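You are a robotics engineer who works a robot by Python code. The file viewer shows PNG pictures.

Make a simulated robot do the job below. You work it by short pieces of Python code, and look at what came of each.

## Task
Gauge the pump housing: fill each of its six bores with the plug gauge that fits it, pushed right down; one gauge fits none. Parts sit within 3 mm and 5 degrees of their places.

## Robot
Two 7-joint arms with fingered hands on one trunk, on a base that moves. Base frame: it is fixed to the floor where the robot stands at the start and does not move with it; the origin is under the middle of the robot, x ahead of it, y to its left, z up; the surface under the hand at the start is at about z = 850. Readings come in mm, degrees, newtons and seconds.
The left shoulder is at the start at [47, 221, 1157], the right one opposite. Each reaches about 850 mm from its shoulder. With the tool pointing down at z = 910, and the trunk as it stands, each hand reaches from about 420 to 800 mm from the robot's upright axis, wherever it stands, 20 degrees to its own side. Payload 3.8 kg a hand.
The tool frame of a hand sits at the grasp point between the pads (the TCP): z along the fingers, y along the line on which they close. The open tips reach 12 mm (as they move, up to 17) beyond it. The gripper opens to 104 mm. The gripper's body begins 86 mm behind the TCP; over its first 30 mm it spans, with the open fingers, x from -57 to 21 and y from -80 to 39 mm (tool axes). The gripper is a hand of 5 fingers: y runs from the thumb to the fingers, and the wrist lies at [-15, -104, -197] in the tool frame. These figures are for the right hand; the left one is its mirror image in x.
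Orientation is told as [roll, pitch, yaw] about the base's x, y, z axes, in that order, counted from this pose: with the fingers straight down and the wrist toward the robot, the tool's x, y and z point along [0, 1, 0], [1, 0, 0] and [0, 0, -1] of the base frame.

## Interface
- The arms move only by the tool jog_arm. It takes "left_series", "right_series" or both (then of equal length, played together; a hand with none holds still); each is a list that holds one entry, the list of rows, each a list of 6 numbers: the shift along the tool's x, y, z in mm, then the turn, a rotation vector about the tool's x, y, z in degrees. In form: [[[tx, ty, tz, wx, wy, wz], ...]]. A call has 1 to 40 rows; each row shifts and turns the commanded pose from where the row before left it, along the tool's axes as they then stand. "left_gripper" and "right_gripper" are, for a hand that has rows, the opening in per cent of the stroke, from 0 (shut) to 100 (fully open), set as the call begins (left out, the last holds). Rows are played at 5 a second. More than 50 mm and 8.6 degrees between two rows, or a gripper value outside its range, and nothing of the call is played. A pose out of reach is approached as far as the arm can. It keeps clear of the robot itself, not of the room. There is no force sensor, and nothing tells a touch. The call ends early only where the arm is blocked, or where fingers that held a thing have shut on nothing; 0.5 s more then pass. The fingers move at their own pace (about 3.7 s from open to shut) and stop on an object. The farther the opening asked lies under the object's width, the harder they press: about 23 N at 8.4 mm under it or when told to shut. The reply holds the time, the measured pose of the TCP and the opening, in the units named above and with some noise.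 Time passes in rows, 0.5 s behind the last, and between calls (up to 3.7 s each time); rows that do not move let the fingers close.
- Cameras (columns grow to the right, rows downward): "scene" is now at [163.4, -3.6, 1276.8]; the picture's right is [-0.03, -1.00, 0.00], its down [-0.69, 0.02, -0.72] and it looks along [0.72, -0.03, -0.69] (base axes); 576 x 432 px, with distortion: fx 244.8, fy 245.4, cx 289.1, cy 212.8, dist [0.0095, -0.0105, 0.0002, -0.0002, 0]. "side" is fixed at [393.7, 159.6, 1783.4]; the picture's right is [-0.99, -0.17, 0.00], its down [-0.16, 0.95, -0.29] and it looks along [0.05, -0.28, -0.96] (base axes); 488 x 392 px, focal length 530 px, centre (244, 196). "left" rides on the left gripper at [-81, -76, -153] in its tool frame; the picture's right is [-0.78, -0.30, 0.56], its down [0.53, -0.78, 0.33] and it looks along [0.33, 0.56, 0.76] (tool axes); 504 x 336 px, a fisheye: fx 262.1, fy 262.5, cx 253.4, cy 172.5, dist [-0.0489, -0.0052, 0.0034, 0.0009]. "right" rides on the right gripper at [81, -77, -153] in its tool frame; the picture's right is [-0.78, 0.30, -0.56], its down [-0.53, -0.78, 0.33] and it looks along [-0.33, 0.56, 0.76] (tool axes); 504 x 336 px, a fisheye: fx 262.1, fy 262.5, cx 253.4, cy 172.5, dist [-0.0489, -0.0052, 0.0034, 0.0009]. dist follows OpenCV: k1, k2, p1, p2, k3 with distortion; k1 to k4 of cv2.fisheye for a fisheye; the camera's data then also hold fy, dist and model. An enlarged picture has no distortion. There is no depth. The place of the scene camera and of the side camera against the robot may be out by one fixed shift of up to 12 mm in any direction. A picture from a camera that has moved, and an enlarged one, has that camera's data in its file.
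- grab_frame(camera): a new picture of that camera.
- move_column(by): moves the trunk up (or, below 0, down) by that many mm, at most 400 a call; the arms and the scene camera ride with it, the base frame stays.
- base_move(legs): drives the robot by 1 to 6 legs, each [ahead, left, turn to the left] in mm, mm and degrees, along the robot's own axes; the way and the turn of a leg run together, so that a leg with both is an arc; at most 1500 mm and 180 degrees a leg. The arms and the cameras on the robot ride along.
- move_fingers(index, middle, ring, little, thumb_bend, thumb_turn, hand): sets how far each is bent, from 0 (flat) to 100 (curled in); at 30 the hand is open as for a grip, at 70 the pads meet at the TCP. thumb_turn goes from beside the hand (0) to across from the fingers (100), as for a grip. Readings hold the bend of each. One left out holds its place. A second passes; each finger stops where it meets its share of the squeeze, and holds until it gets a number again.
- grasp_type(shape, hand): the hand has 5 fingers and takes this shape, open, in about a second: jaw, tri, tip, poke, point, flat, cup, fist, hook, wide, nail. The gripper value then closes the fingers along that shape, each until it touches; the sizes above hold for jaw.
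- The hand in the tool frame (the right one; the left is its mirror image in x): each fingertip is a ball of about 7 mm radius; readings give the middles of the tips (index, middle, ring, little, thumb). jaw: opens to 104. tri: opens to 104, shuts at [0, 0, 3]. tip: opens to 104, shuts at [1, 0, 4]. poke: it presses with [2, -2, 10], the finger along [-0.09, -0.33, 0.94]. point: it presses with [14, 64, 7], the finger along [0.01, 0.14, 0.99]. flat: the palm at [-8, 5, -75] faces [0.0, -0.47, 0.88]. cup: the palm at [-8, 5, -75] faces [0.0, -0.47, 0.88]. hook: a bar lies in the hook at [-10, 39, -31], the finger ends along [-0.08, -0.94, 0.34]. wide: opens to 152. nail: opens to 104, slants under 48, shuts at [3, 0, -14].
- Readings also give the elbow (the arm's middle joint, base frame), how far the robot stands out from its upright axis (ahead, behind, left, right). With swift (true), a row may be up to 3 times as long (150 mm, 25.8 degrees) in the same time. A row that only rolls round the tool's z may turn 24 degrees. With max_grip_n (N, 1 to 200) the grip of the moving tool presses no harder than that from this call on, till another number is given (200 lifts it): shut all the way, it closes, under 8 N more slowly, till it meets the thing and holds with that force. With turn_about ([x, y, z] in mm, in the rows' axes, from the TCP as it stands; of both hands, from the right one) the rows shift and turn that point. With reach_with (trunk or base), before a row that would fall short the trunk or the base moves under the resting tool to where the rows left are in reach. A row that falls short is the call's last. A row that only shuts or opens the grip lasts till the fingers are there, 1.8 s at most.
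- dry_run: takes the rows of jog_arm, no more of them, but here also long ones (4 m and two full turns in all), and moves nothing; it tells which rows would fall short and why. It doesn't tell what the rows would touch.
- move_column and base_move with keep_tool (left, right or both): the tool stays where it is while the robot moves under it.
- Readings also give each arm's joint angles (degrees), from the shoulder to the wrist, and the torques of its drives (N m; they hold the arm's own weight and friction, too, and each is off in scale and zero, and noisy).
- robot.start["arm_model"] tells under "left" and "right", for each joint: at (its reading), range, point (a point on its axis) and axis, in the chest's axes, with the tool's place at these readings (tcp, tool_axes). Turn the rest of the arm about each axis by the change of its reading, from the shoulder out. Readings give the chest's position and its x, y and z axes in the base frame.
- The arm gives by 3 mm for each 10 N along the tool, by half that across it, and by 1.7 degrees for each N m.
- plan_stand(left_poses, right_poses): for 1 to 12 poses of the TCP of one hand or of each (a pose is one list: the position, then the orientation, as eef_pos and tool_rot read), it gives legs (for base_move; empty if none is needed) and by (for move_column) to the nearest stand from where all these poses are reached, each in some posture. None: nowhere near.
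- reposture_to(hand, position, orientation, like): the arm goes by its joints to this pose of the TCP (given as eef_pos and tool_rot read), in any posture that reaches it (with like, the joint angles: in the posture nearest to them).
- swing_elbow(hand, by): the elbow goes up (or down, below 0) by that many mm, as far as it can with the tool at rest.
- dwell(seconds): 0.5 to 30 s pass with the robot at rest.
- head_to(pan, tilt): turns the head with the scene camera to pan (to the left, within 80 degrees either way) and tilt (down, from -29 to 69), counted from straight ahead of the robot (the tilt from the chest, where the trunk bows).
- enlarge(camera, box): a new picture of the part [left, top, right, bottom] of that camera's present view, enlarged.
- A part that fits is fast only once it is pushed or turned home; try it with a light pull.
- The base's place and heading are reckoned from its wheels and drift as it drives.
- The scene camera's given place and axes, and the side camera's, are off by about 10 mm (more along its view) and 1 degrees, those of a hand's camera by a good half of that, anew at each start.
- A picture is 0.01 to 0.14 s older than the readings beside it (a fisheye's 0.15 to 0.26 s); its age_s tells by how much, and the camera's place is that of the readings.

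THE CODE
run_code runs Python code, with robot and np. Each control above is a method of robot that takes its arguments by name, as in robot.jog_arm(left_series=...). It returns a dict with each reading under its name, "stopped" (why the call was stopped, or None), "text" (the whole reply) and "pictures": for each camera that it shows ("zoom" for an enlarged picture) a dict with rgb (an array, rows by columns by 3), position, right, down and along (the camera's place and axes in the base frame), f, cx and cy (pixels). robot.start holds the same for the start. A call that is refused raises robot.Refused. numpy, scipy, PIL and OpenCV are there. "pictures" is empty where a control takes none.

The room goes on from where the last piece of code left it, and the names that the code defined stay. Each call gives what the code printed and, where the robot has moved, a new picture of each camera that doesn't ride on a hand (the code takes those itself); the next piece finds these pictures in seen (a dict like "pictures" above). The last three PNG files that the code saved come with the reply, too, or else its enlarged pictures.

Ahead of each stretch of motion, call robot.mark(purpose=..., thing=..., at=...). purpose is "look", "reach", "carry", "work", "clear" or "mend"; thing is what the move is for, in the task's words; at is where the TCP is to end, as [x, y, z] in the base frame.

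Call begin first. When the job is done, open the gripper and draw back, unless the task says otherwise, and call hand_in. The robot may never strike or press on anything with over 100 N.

Request:
begin()

```text
The code runs in /workdir/runs/start0.
clock: 0.0
left_eef_pos: [587.2, 200.7, 1162.1]
left_tool_rot: [0.0, 0.0, 0.0]
left_gripper_width: 103.5
left_shape: jaw
left_bend: [30.0, 30.0, 30.0, 30.0, 30.0, 97.0]
left_fingertips: [[-6.0, 58.3, 3.5], [11.1, 58.5, 3.6], [27.7, 59.8, -0.2], [43.4, 57.1, -19.1], [-0.3, -59.2, 2.0]]
left_joint angles: [87.5, 34.6, -39.4, 90.2, 51.4, -105.4, 33.0]
left_joint torques: [12.59, -0.53, 4.61, 2.43, -0.37, 0.87, 0.02]
left_elbow: [299.0, 370.5, 1135.4]
right_eef_pos: [459.6, -188.7, 1135.4]
right_tool_rot: [0.0, 0.0, -0.1]
right_gripper_width: 103.5
right_shape: jaw
right_bend: [30.0, 30.0, 30.0, 30.0, 30.0, 97.0]
right_fingertips: [[6.2, 58.3, 3.1], [-11.2, 58.7, 4.4], [-28.0, 59.5, 0.0], [-43.5, 57.3, -19.0], [0.3, -58.5, 2.0]]
right_joint angles: [84.3, 52.7, -41.9, 121.9, -112.1, 107.7, -126.7]
right_joint torques: [13.62, 0.25, 6.43, -0.44, -0.52, -0.46, 0.17]
right_elbow: [240.7, -440.4, 1136.4]
trunk travel left (down, up): [-234.0, 222.0]
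robot x, y, heading: [-0.1, 1.0, -0.2]
stands out: [663.0, 330.0, 451.0, 520.0]
chest position: [7.3, 0.2, 1162.9]
chest axes: [[0.9915, 0.0, -0.1301], [0.0, 1.0, 0.0], [0.1301, 0.0, 0.9915]]
head pan, tilt: [-1.9, 36.2]
at 0 s; pictures: scene, side
```

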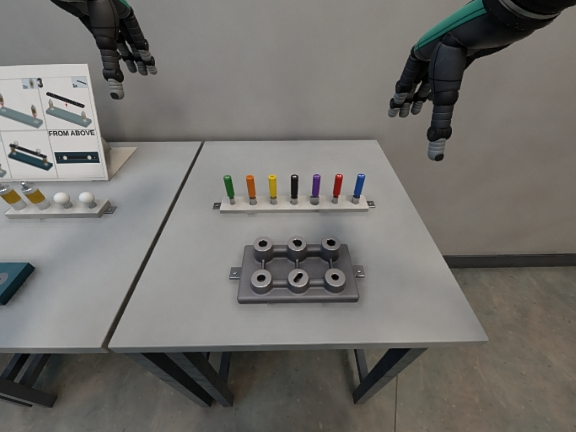

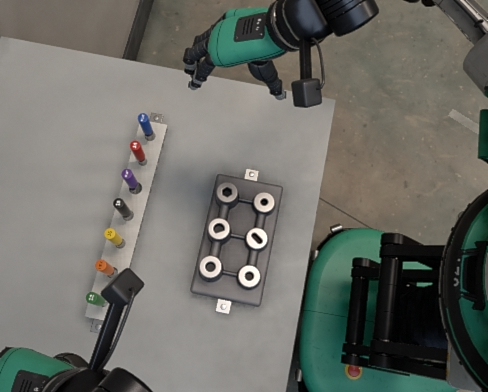

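```python
from PIL import Image
import json
print(robot.start.keys())
print(robot.start["arm_model"])
def save(p,name):
    Image.fromarray(np.asarray(p['rgb']).astype(np.uint8)).save(name)
def info(p): return {k:v for k,v in p.items() if k!='rgb'}
for k,p in robot.start['pictures'].items(): print(k,info(p))
z1=robot.enlarge(camera='scene',box=[225,220,375,320])['pictures']['zoom']; print(info(z1),z1['rgb'].shape); save(z1,'z1.png')
z2=robot.enlarge(camera='scene',box=[205,150,385,230])['pictures']['zoom']; save(z2,'z2.png')
z3=robot.enlarge(camera='side',box=[180,165,300,320])['pictures']['zoom']; save(z3,'z3.png')
```

```text
dict_keys(['stopped', 'text', 'clock', 'left_eef_pos', 'left_tool_rot', 'left_gripper_width', 'left_shape', 'left_bend', 'left_fingertips', 'left_joint angles', 'left_joint torques', 'left_elbow', 'right_eef_pos', 'right_tool_rot', 'right_gripper_width', 'right_shape', 'right_bend', 'right_fingertips', 'right_joint angles', 'right_joint torques', 'right_elbow', 'trunk travel left (down, up)', 'robot x, y, heading', 'stands out', 'chest position', 'chest axes', 'head pan, tilt', 'pictures', 'arm_model'])
{'left': {'at': [87.46, 34.6, -39.43, 90.22, 51.45, -105.39, 33.0], 'range': [[-66.0, 170.0], [-23.0, 147.0], [-147.0, 147.0], [2.0, 144.0], [-164.0, 164.0], [-115.0, 115.0], [-172.0, 172.0]], 'point': [[39.6, 152.1, 0.2], [39.6, 221.1, 0.2], [111.7, 270.9, -2.9], [291.4, 371.5, 12.0], [356.9, 333.1, 90.4], [444.1, 216.1, 259.0], [482.6, 216.0, 219.7]], 'axis': [[0.0, -1.0, 0.0], [0.044, 0.0, 0.999], [-0.8223, -0.5679, 0.0362], [0.4103, -0.6358, -0.6538], [-0.3911, 0.5249, -0.756], [-0.3885, -0.8388, -0.3814], [-0.7006, 0.0001, 0.7136]], 'slides': [False, False, False, False, False, False, False], 'tcp': [573.3, 201.0, 77.0], 'tool_axes': [[-0.0001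, 1.0, -0.0002], [0.9915, 0.0002, 0.1301], [0.1301, -0.0002, -0.9915]]}, 'right': {'at': [84.29, 52.72, -41.93, 121.87, -112.13, 107.66, -126.71], 'range': [[-66.0, 170.0], [-23.0, 147.0], [-147.0, 147.0], [2.0, 144.0], [-164.0, 164.0], [-115.0, 115.0], [-172.0, 172.0]], 'point': [[39.6, -152.1, 0.2], [39.6, -221.1, 0.2], [92.5, -290.8, -5.0], [233.5, -441.5, 3.0], [278.4, -375.0, 76.9], [321.6, -204.6, 214.2], [360.1, -204.6, 174.9]], 'axis': [[0.0, -1.0, 0.0], [-0.0992, 0.0, -0.9951], [0.6027, -0.7957, -0.0601], [-0.5227, -0.4506, 0.7237], [0.1938, 0.7639, 0.6156], [-0.5721, 0.5977, -0.5616], [0.7006, 0.0001, -0.7135]], 'slides': [False, False, False, False, False, False, False], 'tcp': [450.8, -189.6, 32.2], 'tool_axes': [[-0.0002, 1.0, 0.0], [0.9915, 0.0002, 0.1301], [0.1301, 0.0, -0.9915]]}}
scene {'position': array([ 163.4,   -3.6, 1276.8]), 'right': array([-0.0322, -0.9995,  0.0042]), 'down': array([-0.6902,  0.0192, -0.7234]), 'along': array([ 0.7229, -0.0262, -0.6905]), 'f': 244.8, 'cx': 289.1, 'cy': 212.8, 'fy': 245.4, 'dist': array([ 0.0095, -0.0105,  0.0002, -0.0002,  0.    ]), 'model': 'radial', 'age_s': 0.052}
right {'position': array([ 383.1, -108.6, 1286.9]), 'right': array([ 0.2951, -0.7772,  0.5558]), 'down': array([-0.7769, -0.5337, -0.3339]), 'along': array([ 0.5562, -0.3333, -0.7613]), 'f': 262.1, 'cx': 253.4, 'cy': 172.5, 'fy': 262.5, 'dist': array([-0.0489, -0.0052,  0.0034,  0.0009]), 'model': 'fisheye', 'age_s': 0.184}
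left {'position': array([ 510.5,  118.6, 1316.5]), 'right': array([-0.297 , -0.7763, -0.556 ]), 'down': array([-0.7759,  0.5356, -0.3332]), 'along': array([ 0.5565,  0.3325, -0.7614]), 'f': 262.1, 'cx': 253.4, 'cy': 172.5, 'fy': 262.5, 'dist': array([-0.0489, -0.0052,  0.0034,  0.0009]), 'model': 'fisheye', 'age_s': 0.169}
side {'position': array([ 393.7,  159.6, 1783.4]), 'right': array([-0.9861, -0.1659,  0.    ]), 'down': array([-0.159 ,  0.9451, -0.2854]), 'along': array([ 0.0474, -0.2814, -0.9584]), 'f': 530.4, 'cx': 244.0, 'cy': 196.0, 'age_s': 0.112}
{'position': array([ 163.4,   -3.6, 1276.8]), 'right': array([-0.0322, -0.9995,  0.0042]), 'down': array([-0.6902,  0.0192, -0.7234]), 'along': array([ 0.7229, -0.0262, -0.6905]), 'f': 940.6, 'cx': 246.1, 'cy': -1.4, 'age_s': 0.052} (435, 576, 3)
at 0 s; pictures: z1.png, z2.png, z3.png
```

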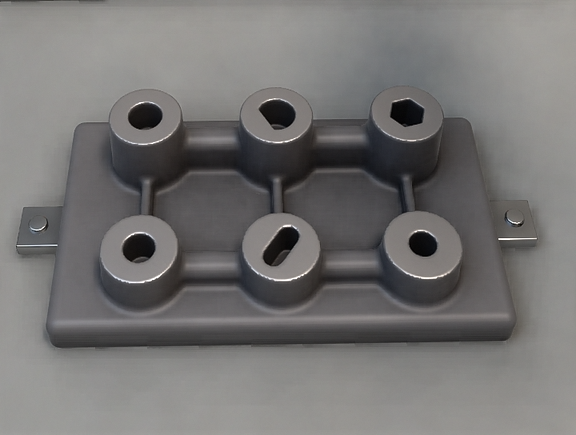

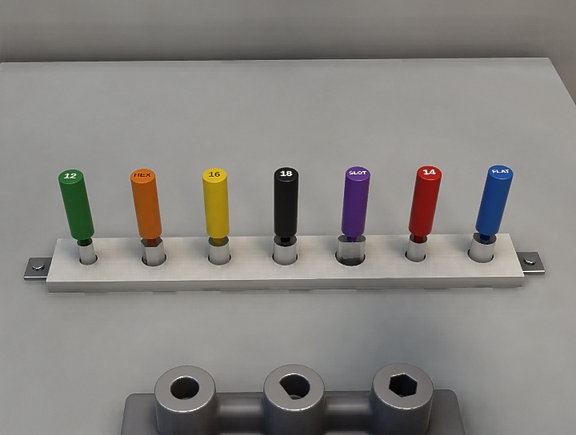

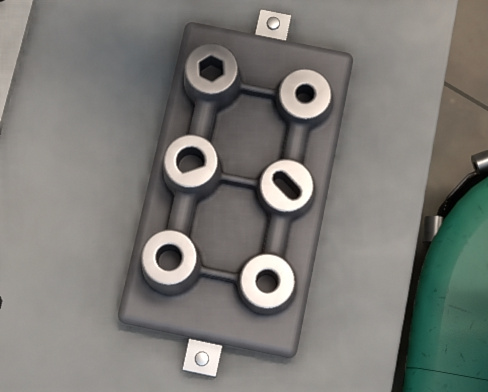

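```python
def zoom(cam,box,name=None):
    z=robot.enlarge(camera=cam,box=[int(b) for b in box])['pictures']['zoom']
    if name: save(z,name)
    return z
import cv2
def up(p,name,s=2):
    Image.fromarray(cv2.resize(np.asarray(p['rgb']).astype(np.uint8),None,fx=s,fy=s,interpolation=cv2.INTER_CUBIC)).save(name)
za=zoom('scene',[212,155,308,227]);up(za,'a.png')
zb=zoom('scene',[284,155,380,227]);up(zb,'b.png')
zc=zoom('side',[100,105,181,170]);up(zc,'c.png')
for z in (za,zb,zc): print(info(z),z['rgb'].shape)
```

```text
{'position': array([ 163.4,   -3.6, 1276.8]), 'right': array([-0.0322, -0.9995,  0.0042]), 'down': array([-0.6902,  0.0192, -0.7234]), 'along': array([ 0.7229, -0.0262, -0.6905]), 'f': 1470.0, 'cx': 462.6, 'cy': 348.0, 'age_s': 0.052} (435, 576, 3)
{'position': array([ 163.4,   -3.6, 1276.8]), 'right': array([-0.0322, -0.9995,  0.0042]), 'down': array([-0.6902,  0.0192, -0.7234]), 'along': array([ 0.7229, -0.0262, -0.6905]), 'f': 1470.0, 'cx': 30.8, 'cy': 348.0, 'age_s': 0.052} (435, 576, 3)
{'position': array([ 393.7,  159.6, 1783.4]), 'right': array([-0.9861, -0.1659,  0.    ]), 'down': array([-0.159 ,  0.9451, -0.2854]), 'along': array([ 0.0474, -0.2814, -0.9584]), 'f': 3195.4, 'cx': 867.6, 'cy': 548.4, 'age_s': 0.112} (392, 488, 3)
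at 0 s; pictures: a.png, b.png, c.png
```

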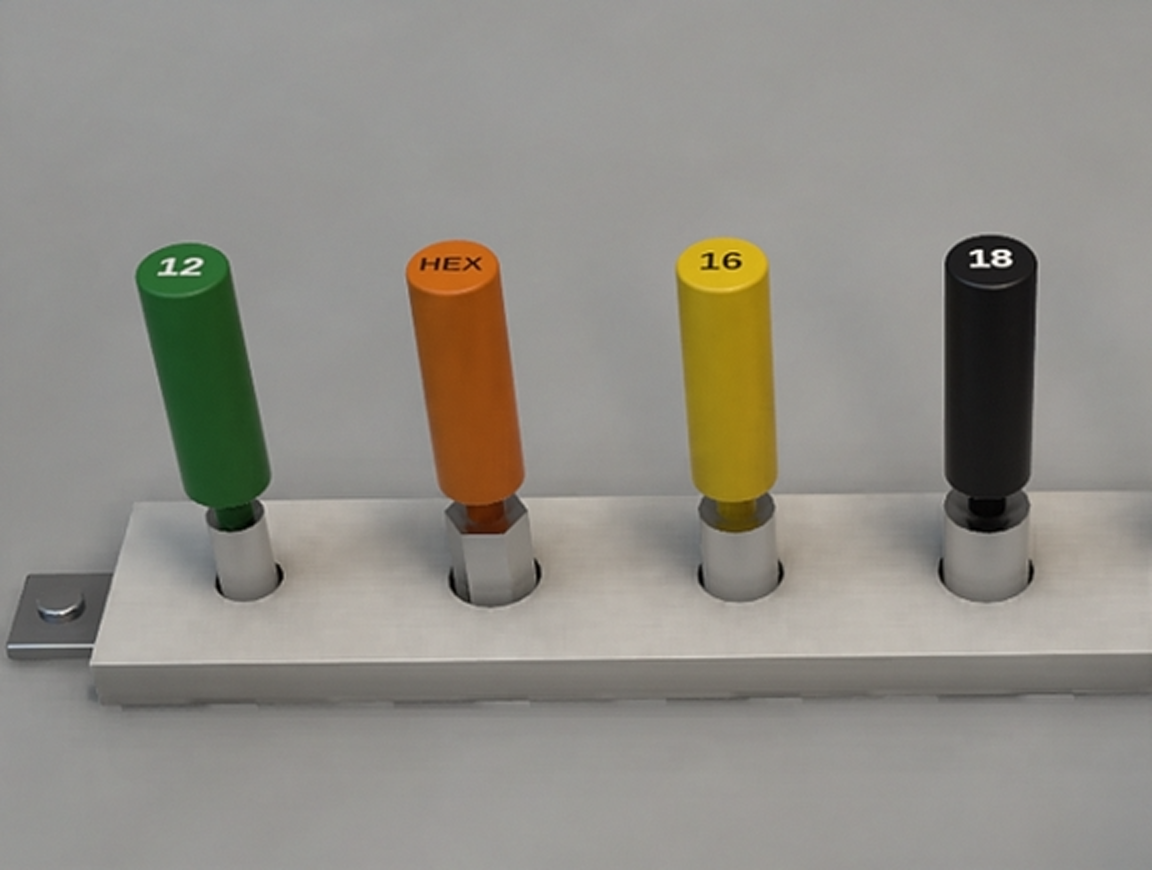

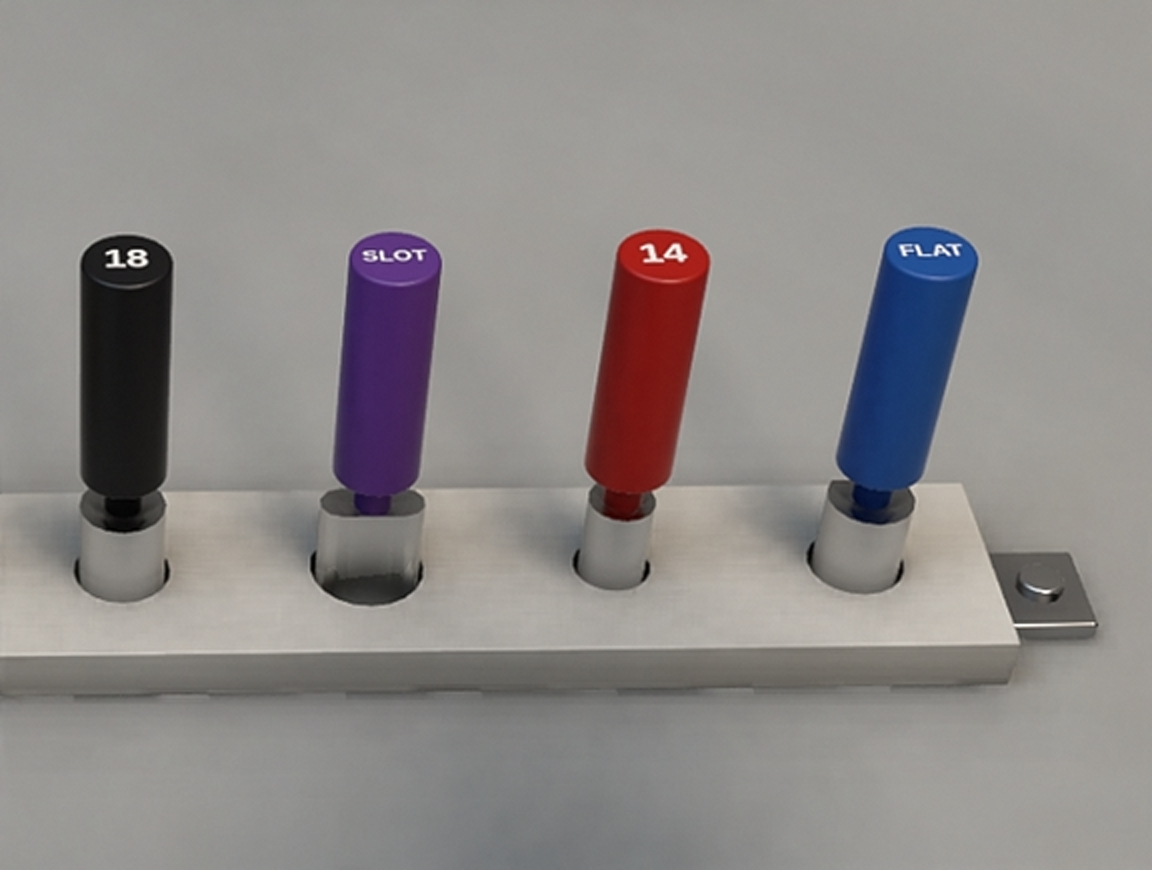

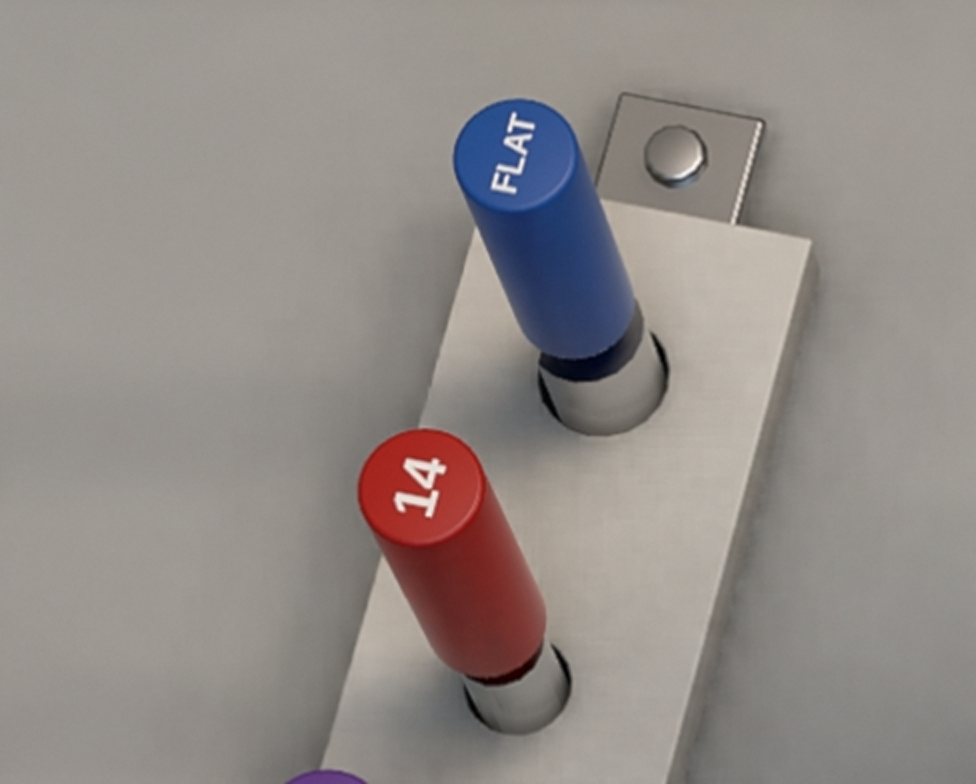

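```python
pl=robot.grab_frame(camera='left')['pictures']['left']; pr=robot.grab_frame(camera='right')['pictures']['right']
Image.fromarray(cv2.resize(np.vstack([pl['rgb'],pr['rgb']]).astype(np.uint8),None,fx=2,fy=2,interpolation=cv2.INTER_CUBIC)).save('a.png')
zh=zoom('scene',[249,225,345,297]);up(zh,'b.png')
zs1=zoom('side',[203,175,284,256]);zs2=zoom('side',[193,215,274,296])
print(zs1['rgb'].shape,info(zs1))
Image.fromarray(cv2.resize(np.vstack([zs1['rgb'],zs2['rgb']]).astype(np.uint8),None,fx=2,fy=2,interpolation=cv2.INTER_CUBIC)).save('c.png')
```

```text
(392, 488, 3) {'position': array([ 393.7,  159.6, 1783.4]), 'right': array([-0.9861, -0.1659,  0.    ]), 'down': array([-0.159 ,  0.9451, -0.2854]), 'along': array([ 0.0474, -0.2814, -0.9584]), 'f': 2566.8, 'cx': 246.4, 'cy': 101.6, 'age_s': 0.112}
at 0 s; pictures: a.png, b.png, c.png
```

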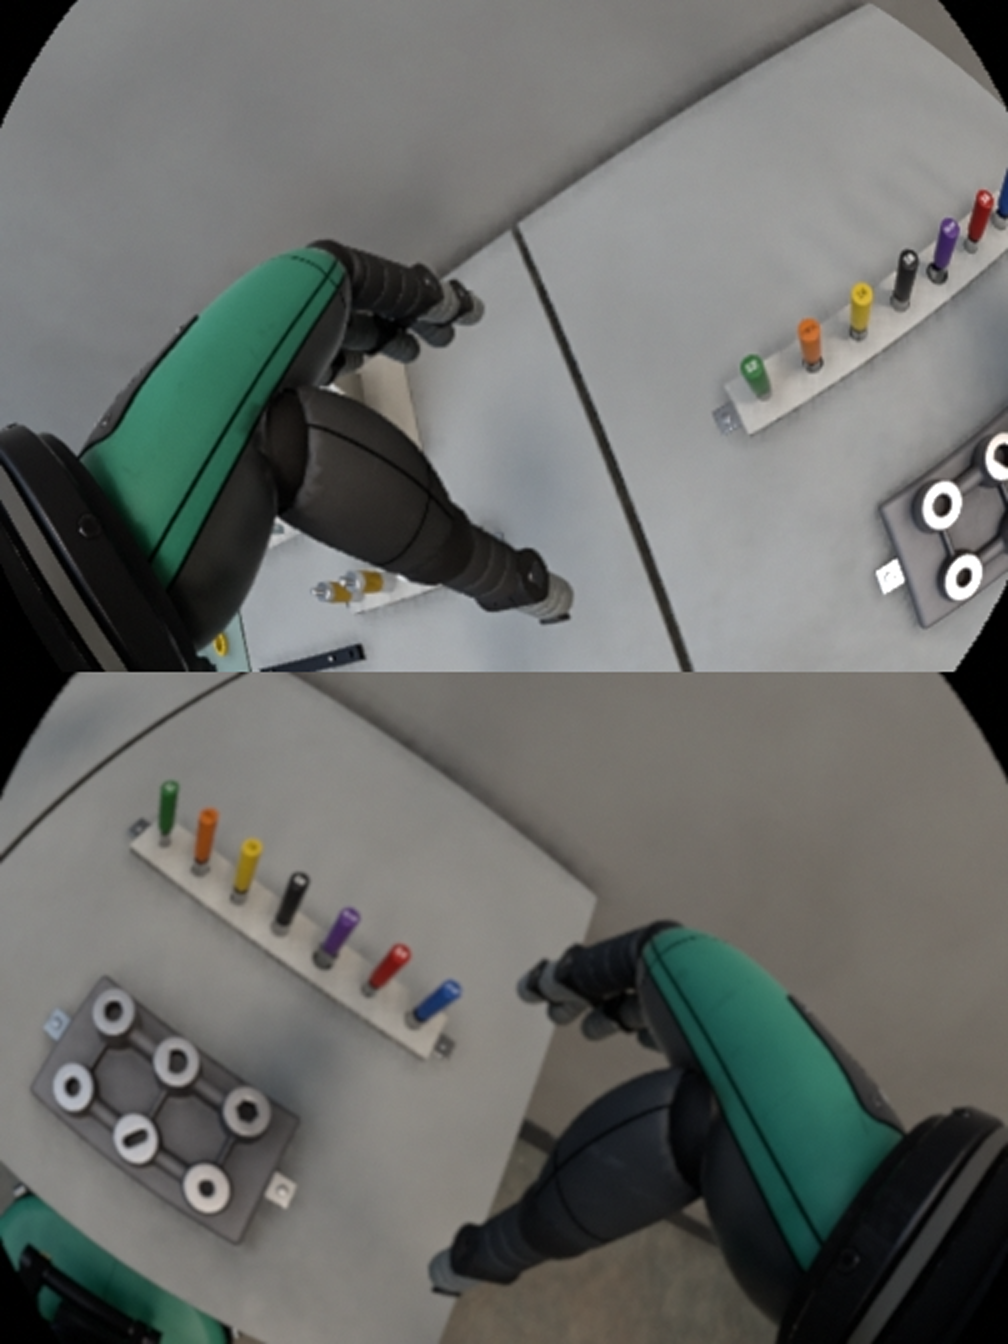

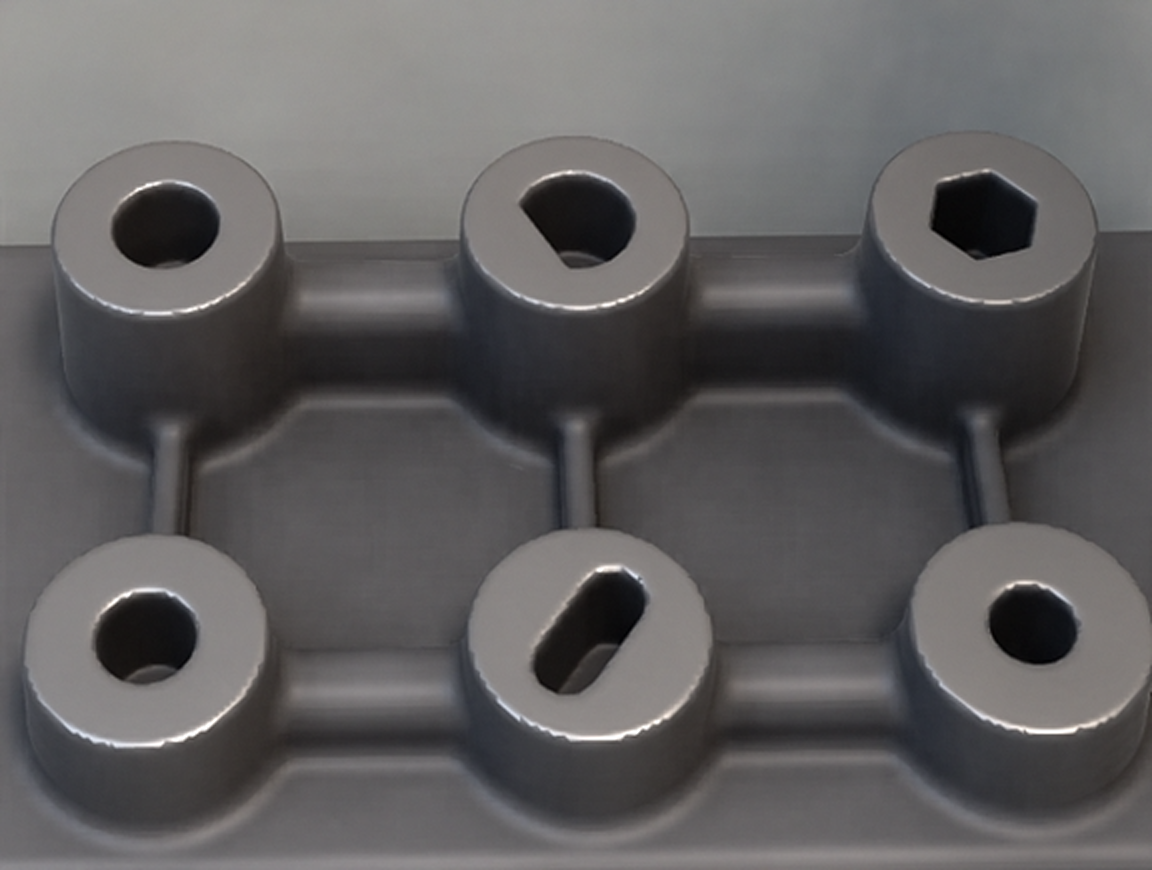

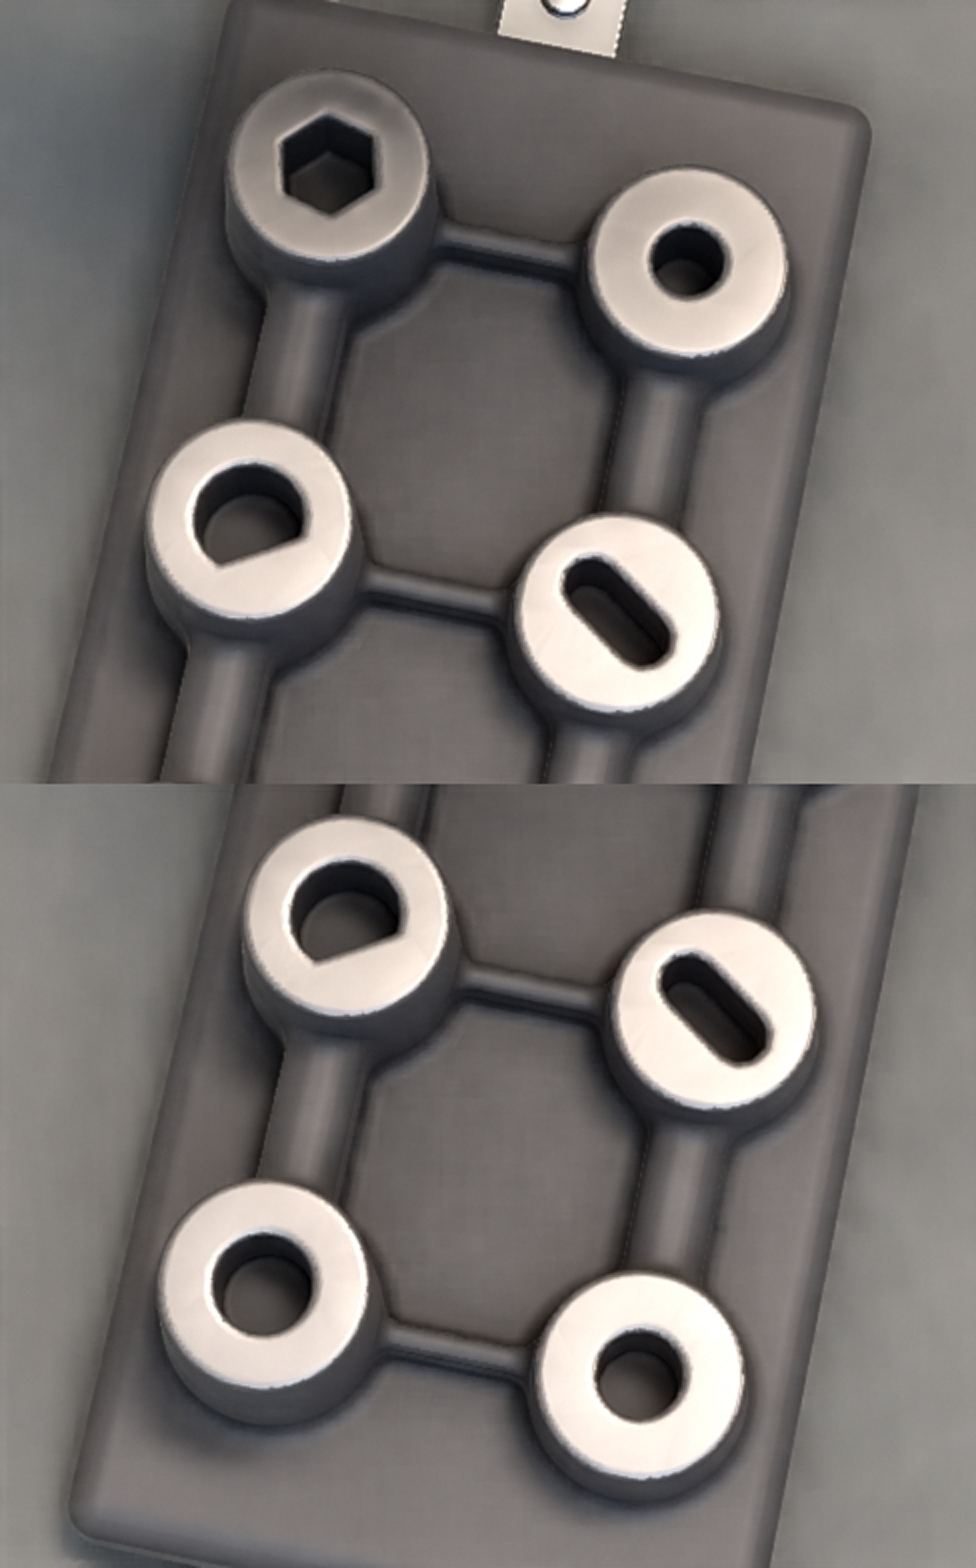

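```python
zr1=zoom('right',[10,145,160,290]); zr2=zoom('right',[60,45,160,145]); zr3=zoom('right',[140,100,240,200])
for z in (zr1,zr2,zr3): print(info(z),z['rgb'].shape)
up(zr1,'a.png');up(zr2,'b.png');up(zr3,'c.png')
```

```text
{'position': array([ 383.1, -108.6, 1286.9]), 'right': array([ 0.2951, -0.7772,  0.5558]), 'down': array([-0.7769, -0.5337, -0.3339]), 'along': array([ 0.5562, -0.3333, -0.7613]), 'f': 367.6, 'cx': 642.2, 'cy': 127.8, 'age_s': 0.184} (504, 504, 3)
{'position': array([ 383.1, -108.6, 1286.9]), 'right': array([ 0.2951, -0.7772,  0.5558]), 'down': array([-0.7769, -0.5337, -0.3339]), 'along': array([ 0.5562, -0.3333, -0.7613]), 'f': 693.1, 'cx': 764.7, 'cy': 542.0, 'age_s': 0.184} (504, 504, 3)
{'position': array([ 383.1, -108.6, 1286.9]), 'right': array([ 0.2951, -0.7772,  0.5558]), 'down': array([-0.7769, -0.5337, -0.3339]), 'along': array([ 0.5562, -0.3333, -0.7613]), 'f': 1168.0, 'cx': 564.0, 'cy': 365.5, 'age_s': 0.184} (504, 504, 3)
at 0 s; pictures: a.png, b.png, c.png
```

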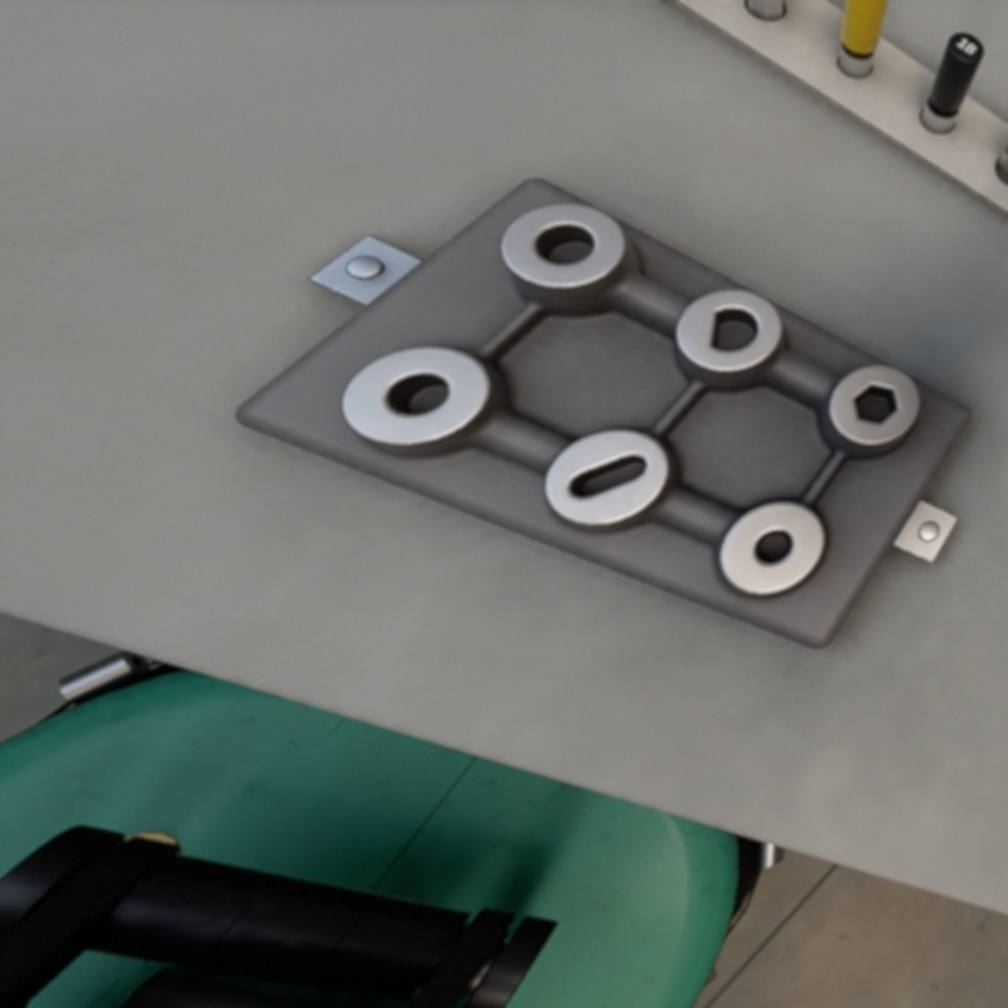

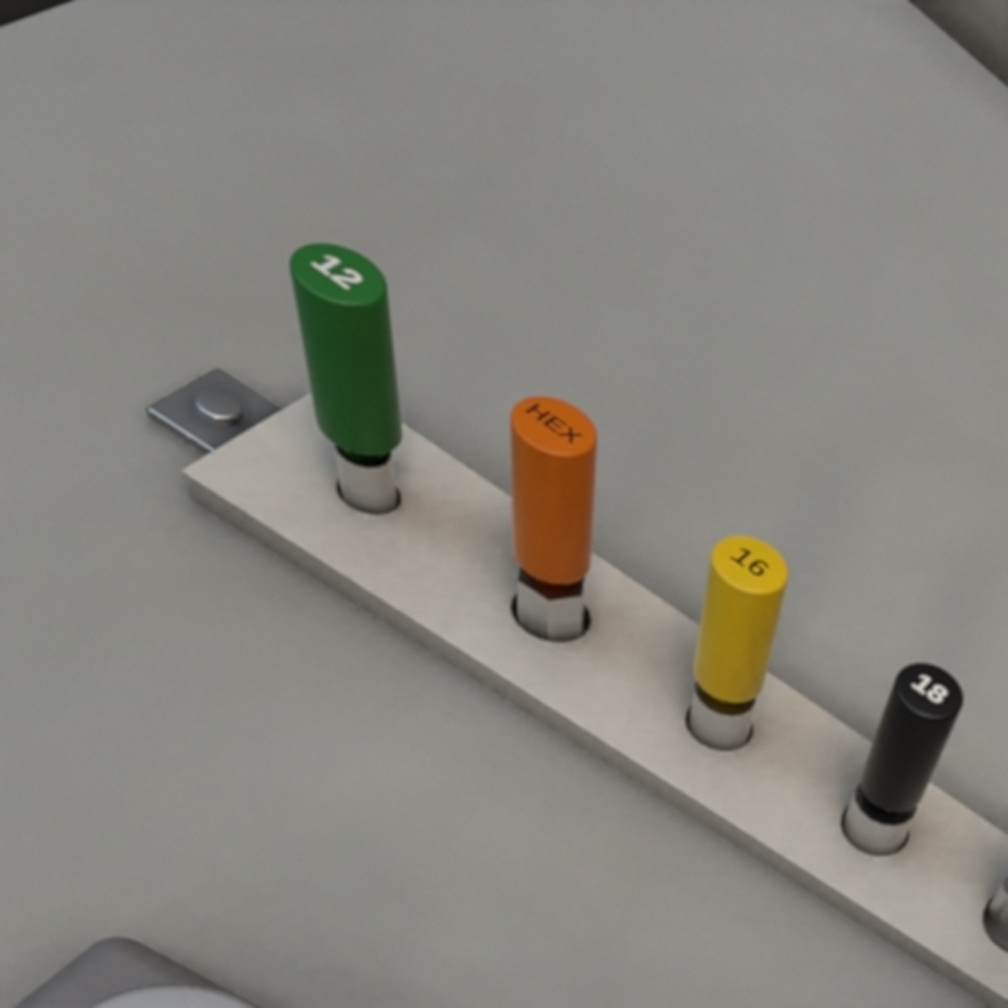

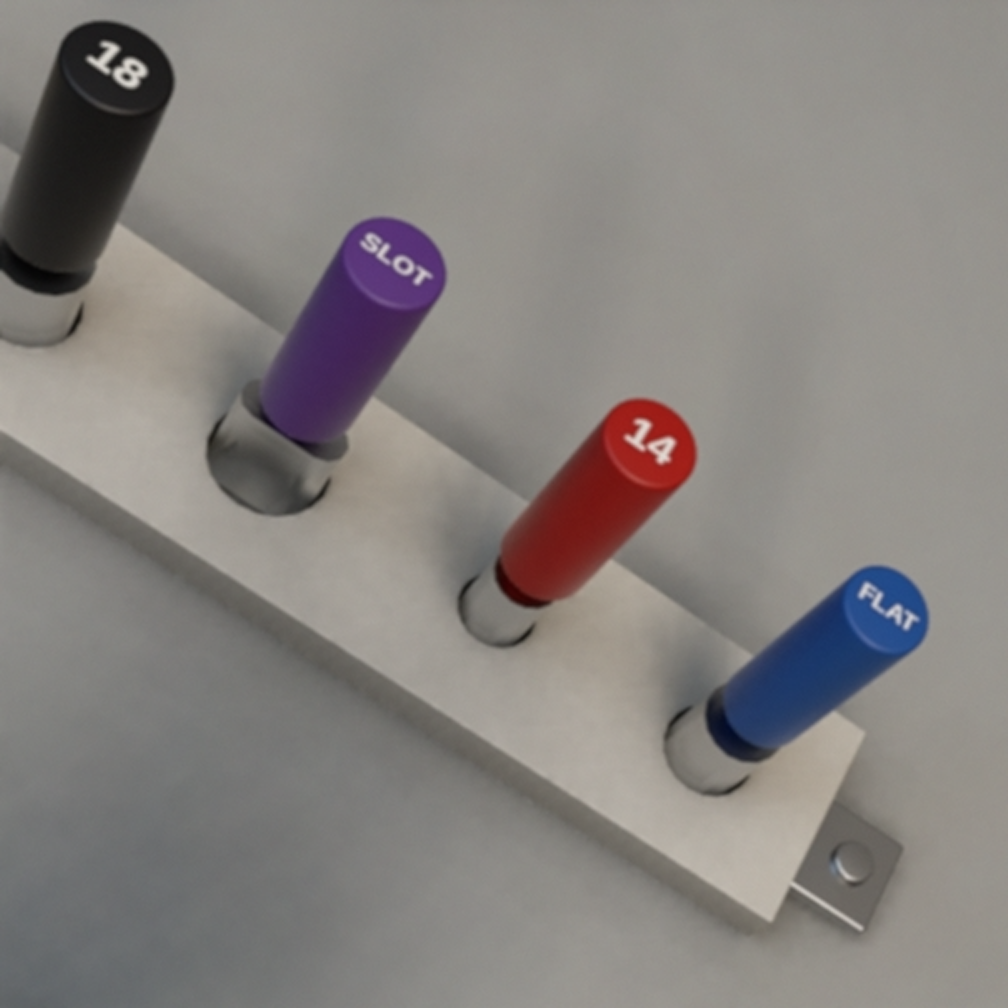

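```python
from scipy.spatial.transform import Rotation as Rot
from scipy.optimize import least_squares
from scipy import ndimage as ndi
np.set_printoptions(precision=2,suppress=True,linewidth=160)
def camR(p):
    M=np.array([p['right'],p['down'],p['along']]).T
    U,S,Vt=np.linalg.svd(M); return U@Vt
def ray(p,uv,R=None):
    R=camR(p) if R is None else R
    d=R@np.array([(uv[0]-p['cx'])/p['f'],(uv[1]-p['cy'])/p['f'],1.]); return d/np.linalg.norm(d)
def tri(L):
    A=np.zeros((3,3));b=np.zeros(3)
    for o,d in L:
        M=np.eye(3)-np.outer(d,d);A+=M;b+=M@o
    X=np.linalg.solve(A,b)
    return X,[np.linalg.norm(np.cross(X-o,d)) for o,d in L]
man={
'g12':[('scene',za,(184,267)),('right',zr2,(338,273))],
'hex':[('scene',za,(452,265)),('right',zr2,(553,425))],
'g16':[('scene',za,(722,262)),('right',zr2,(749,564))],
'g18':[('scene',za,(991,260)),('right',zr3,(116,67))],
'slot':[('scene',zb,(395,257)),('right',zr3,(394,263))],
'g14':[('scene',zb,(664,254)),('right',zr3,(650,443)),('side',zc,(421,486))],
'flat':[('scene',zb,(932,252)),('right',zr3,(886,609)),('side',zc,(516,154))],
'FL':[('scene',zh,(166,224)),('right',zr1,(564,245)),('side',zs2,(263,500))],
'FM':[('scene',zh,(575,220)),('right',zr1,(729,331)),('side',zs1,(249,518))],
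'FR':[('scene',zh,(983,216)),('right',zr1,(874,405)),('side',zs1,(329,165))],
'NL':[('scene',zh,(146,637)),('right',zr1,(417,395)),('side',zs2,(640,591))],
'NM':[('scene',zh,(589,631)),('right',zr1,(607,477)),('side',zs1,(617,612))],
'NR':[('scene',zh,(1032,624)),('right',zr1,(773,547)),('side',zs1,(688,261))],
}
P0={}
for k,v in man.items():
    X,e=tri([(z['position'],ray(z,np.array(uv)/2)) for c,z,uv in v]);P0[k]=X;print(k,X,np.array(e))
    if len(v)==3:
        print('   sc+r',tri([(z['position'],ray(z,np.array(uv)/2)) for c,z,uv in v[:2]])[0],' sc+side',tri([(z['position'],ray(z,np.array(uv)/2)) for c,z,uv in v[::2]])[0])
```

```text
g12 [647.62 121.27 929.6 ] [7.46 7.46]
hex [645.75  67.33 930.53] [7.85 7.85]
g16 [642.66  13.   932.77] [8.15 8.15]
g18 [640.03 -40.66 934.72] [8.27 8.27]
slot [636.28 -93.69 937.84] [8.53 8.53]
g14 [ 633.71 -146.24  940.04] [8.36 8.55 0.33]
   sc+r [ 631.77 -145.83  941.78]  sc+side [ 632.2  -140.52  945.8 ]
flat [ 630.82 -197.93  942.33] [7.96 8.48 0.65]
   sc+r [ 627.2  -196.76  945.65]  sc+side [ 630.23 -192.33  946.57]
FL [471.67  30.34 894.78] [7.65 8.27 1.33]
   sc+r [469.55  29.67 897.62]  sc+side [471.43  33.96 902.78]
FM [469.32 -37.12 896.53] [7.48 8.65 1.38]
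   sc+r [466.94 -37.73 900.31]  sc+side [469.36 -32.53 903.58]
FR [ 466.87 -103.85  899.11] [6.89 8.55 1.76]
   sc+r [ 464.77 -104.19  902.86]  sc+side [467.08 -98.68 904.69]
NL [404.49  32.04 878.3 ] [7.13 8.43 1.73]
   sc+r [402.41  30.83 882.31]  sc+side [405.21  35.69 885.84]
NM [402.52 -35.4  880.19] [6.86 8.62 1.9 ]
   sc+r [400.65 -36.35 884.48]  sc+side [403.24 -30.83 886.95]
NR [ 400.63 -102.37  882.84] [6.28 8.54 2.46]
   sc+r [ 399.3  -103.14  886.58]  sc+side [401.13 -97.05 888.62]
at 0 s; pictures: none, as the robot has not moved
```

```python
def proj_cam(p,Xc):
    Xc=np.atleast_2d(Xc); x=Xc[:,0]/Xc[:,2]; y=Xc[:,1]/Xc[:,2]
    m=p.get('model'); fy=p.get('fy',p['f'])
    if m=='fisheye':
        r=np.hypot(Xc[:,0],Xc[:,1])+1e-12; th=np.arctan2(r,Xc[:,2]); k=p['dist']
        td=th*(1+k[0]*th**2+k[1]*th**4+k[2]*th**6+k[3]*th**8); x=Xc[:,0]/r*td; y=Xc[:,1]/r*td
    elif m=='radial':
        k=p['dist']; r2=x*x+y*y; s=1+k[0]*r2+k[1]*r2*r2+k[4]*r2**3
        x,y=x*s+2*k[2]*x*y+k[3]*(r2+2*x*x), y*s+k[2]*(r2+2*y*y)+2*k[3]*x*y
    return np.stack([p['f']*x+p['cx'],fy*y+p['cy']],1)
def pose(p):
    return p['cpose'] if 'cpose' in p else (np.array(p['position'],float),camR(p))
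def proj(p,X,ps=None):
    o,R=pose(p) if ps is None else ps
    return proj_cam(p,(np.atleast_2d(X)-o)@R)
def onplane(p,uv,z,ps=None):
    o,R=pose(p) if ps is None else ps
    d=ray(p,uv,R); return o+d*(z-o[2])/d[2]
def rect(p,C,half,res=0.1,ax=None,ps=None):
    # top view: image right = -y, image down = -x
    n=int(2*half/res); t=(np.arange(n)+.5)*res-half
    u,v=np.meshgrid(t,t)
    eu,ev=(np.array([0,-1.,0]),np.array([-1.,0,0])) if ax is None else ax
    X=C+u.reshape(-1,1)*eu+v.reshape(-1,1)*ev
    uv=proj(p,X,ps)-.5
    return cv2.remap(np.asarray(p['rgb']).astype(np.uint8),uv[:,0].reshape(n,n).astype(np.float32),uv[:,1].reshape(n,n).astype(np.float32),cv2.INTER_CUBIC)
SZ={'scene':(576,432),'side':(488,392),'left':(504,336),'right':(504,336)}
def zoom_uv(cam,uv,k=6):
    W,H=SZ[cam]; w=W/k; h=H/k if cam in('scene','side') else w
    l=np.clip(uv[0]-w/2,0,W-w);t=np.clip(uv[1]-h/2,0,H-h)
    return zoom(cam,[round(l),round(t),round(l+w),round(t+h)])
nat=dict(robot.start['pictures'])
Z0={}
for cam in ['scene','side','right','left']:
    for k,X in P0.items():
        uv=proj(nat[cam],X)[0]
        if 0<uv[0]<SZ[cam][0] and 0<uv[1]<SZ[cam][1]:
            Z0[cam,k]=zoom_uv(cam,uv,6 if cam in('scene','side') else 10)
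def sheet(ims,cols):
    h,w=ims[0].shape[:2]; rows=(len(ims)+cols-1)//cols
    S=np.zeros((rows*h,cols*w,3),np.uint8)
    for i,m in enumerate(ims): S[i//cols*h:(i//cols+1)*h,i%cols*w:(i%cols+1)*w]=m
    return S
BK=['FL','FM','FR','NL','NM','NR'];GK=['g12','hex','g16','g18','slot','g14','flat']
ims=[rect(Z0[c,k],P0[k],32,.25) if (c,k) in Z0 else np.zeros((256,256,3),np.uint8) for c in ['scene','side','right','left'] for k in BK]
Image.fromarray(sheet(ims,6)).save('a.png')
ims=[rect(Z0[c,k],P0[k],25,.25) if (c,k) in Z0 else np.zeros((200,200,3),np.uint8) for c in ['scene','side','right','left'] for k in GK]
Image.fromarray(sheet(ims,7)).save('b.png')
print([(k,z['f']) for k,z in Z0.items() if k[0] in('right','left')])
```

```text
[(('right', 'g12'), 1010.8), (('right', 'hex'), 1272.4), (('right', 'g16'), 1551.8), (('right', 'g18'), 1880.2), (('right', 'slot'), 1880.2), (('right', 'g14'), 1880.2), (('right', 'flat'), 1880.2), (('right', 'FL'), 1152.7), (('right', 'FM'), 1443.1), (('right', 'FR'), 1722.9), (('right', 'NL'), 866.8), (('right', 'NM'), 1109.2), (('right', 'NR'), 1365.7), (('left', 'g12'), 1880.2), (('left', 'hex'), 1760.5), (('left', 'g16'), 1453.9), (('left', 'g18'), 1100.3), (('left', 'slot'), 818.5), (('left', 'g14'), 681.0), (('left', 'flat'), 636.2), (('left', 'FL'), 786.0), (('left', 'FM'), 717.2), (('left', 'NL'), 305.2)]
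at 0 s; pictures: a.png, b.png
```

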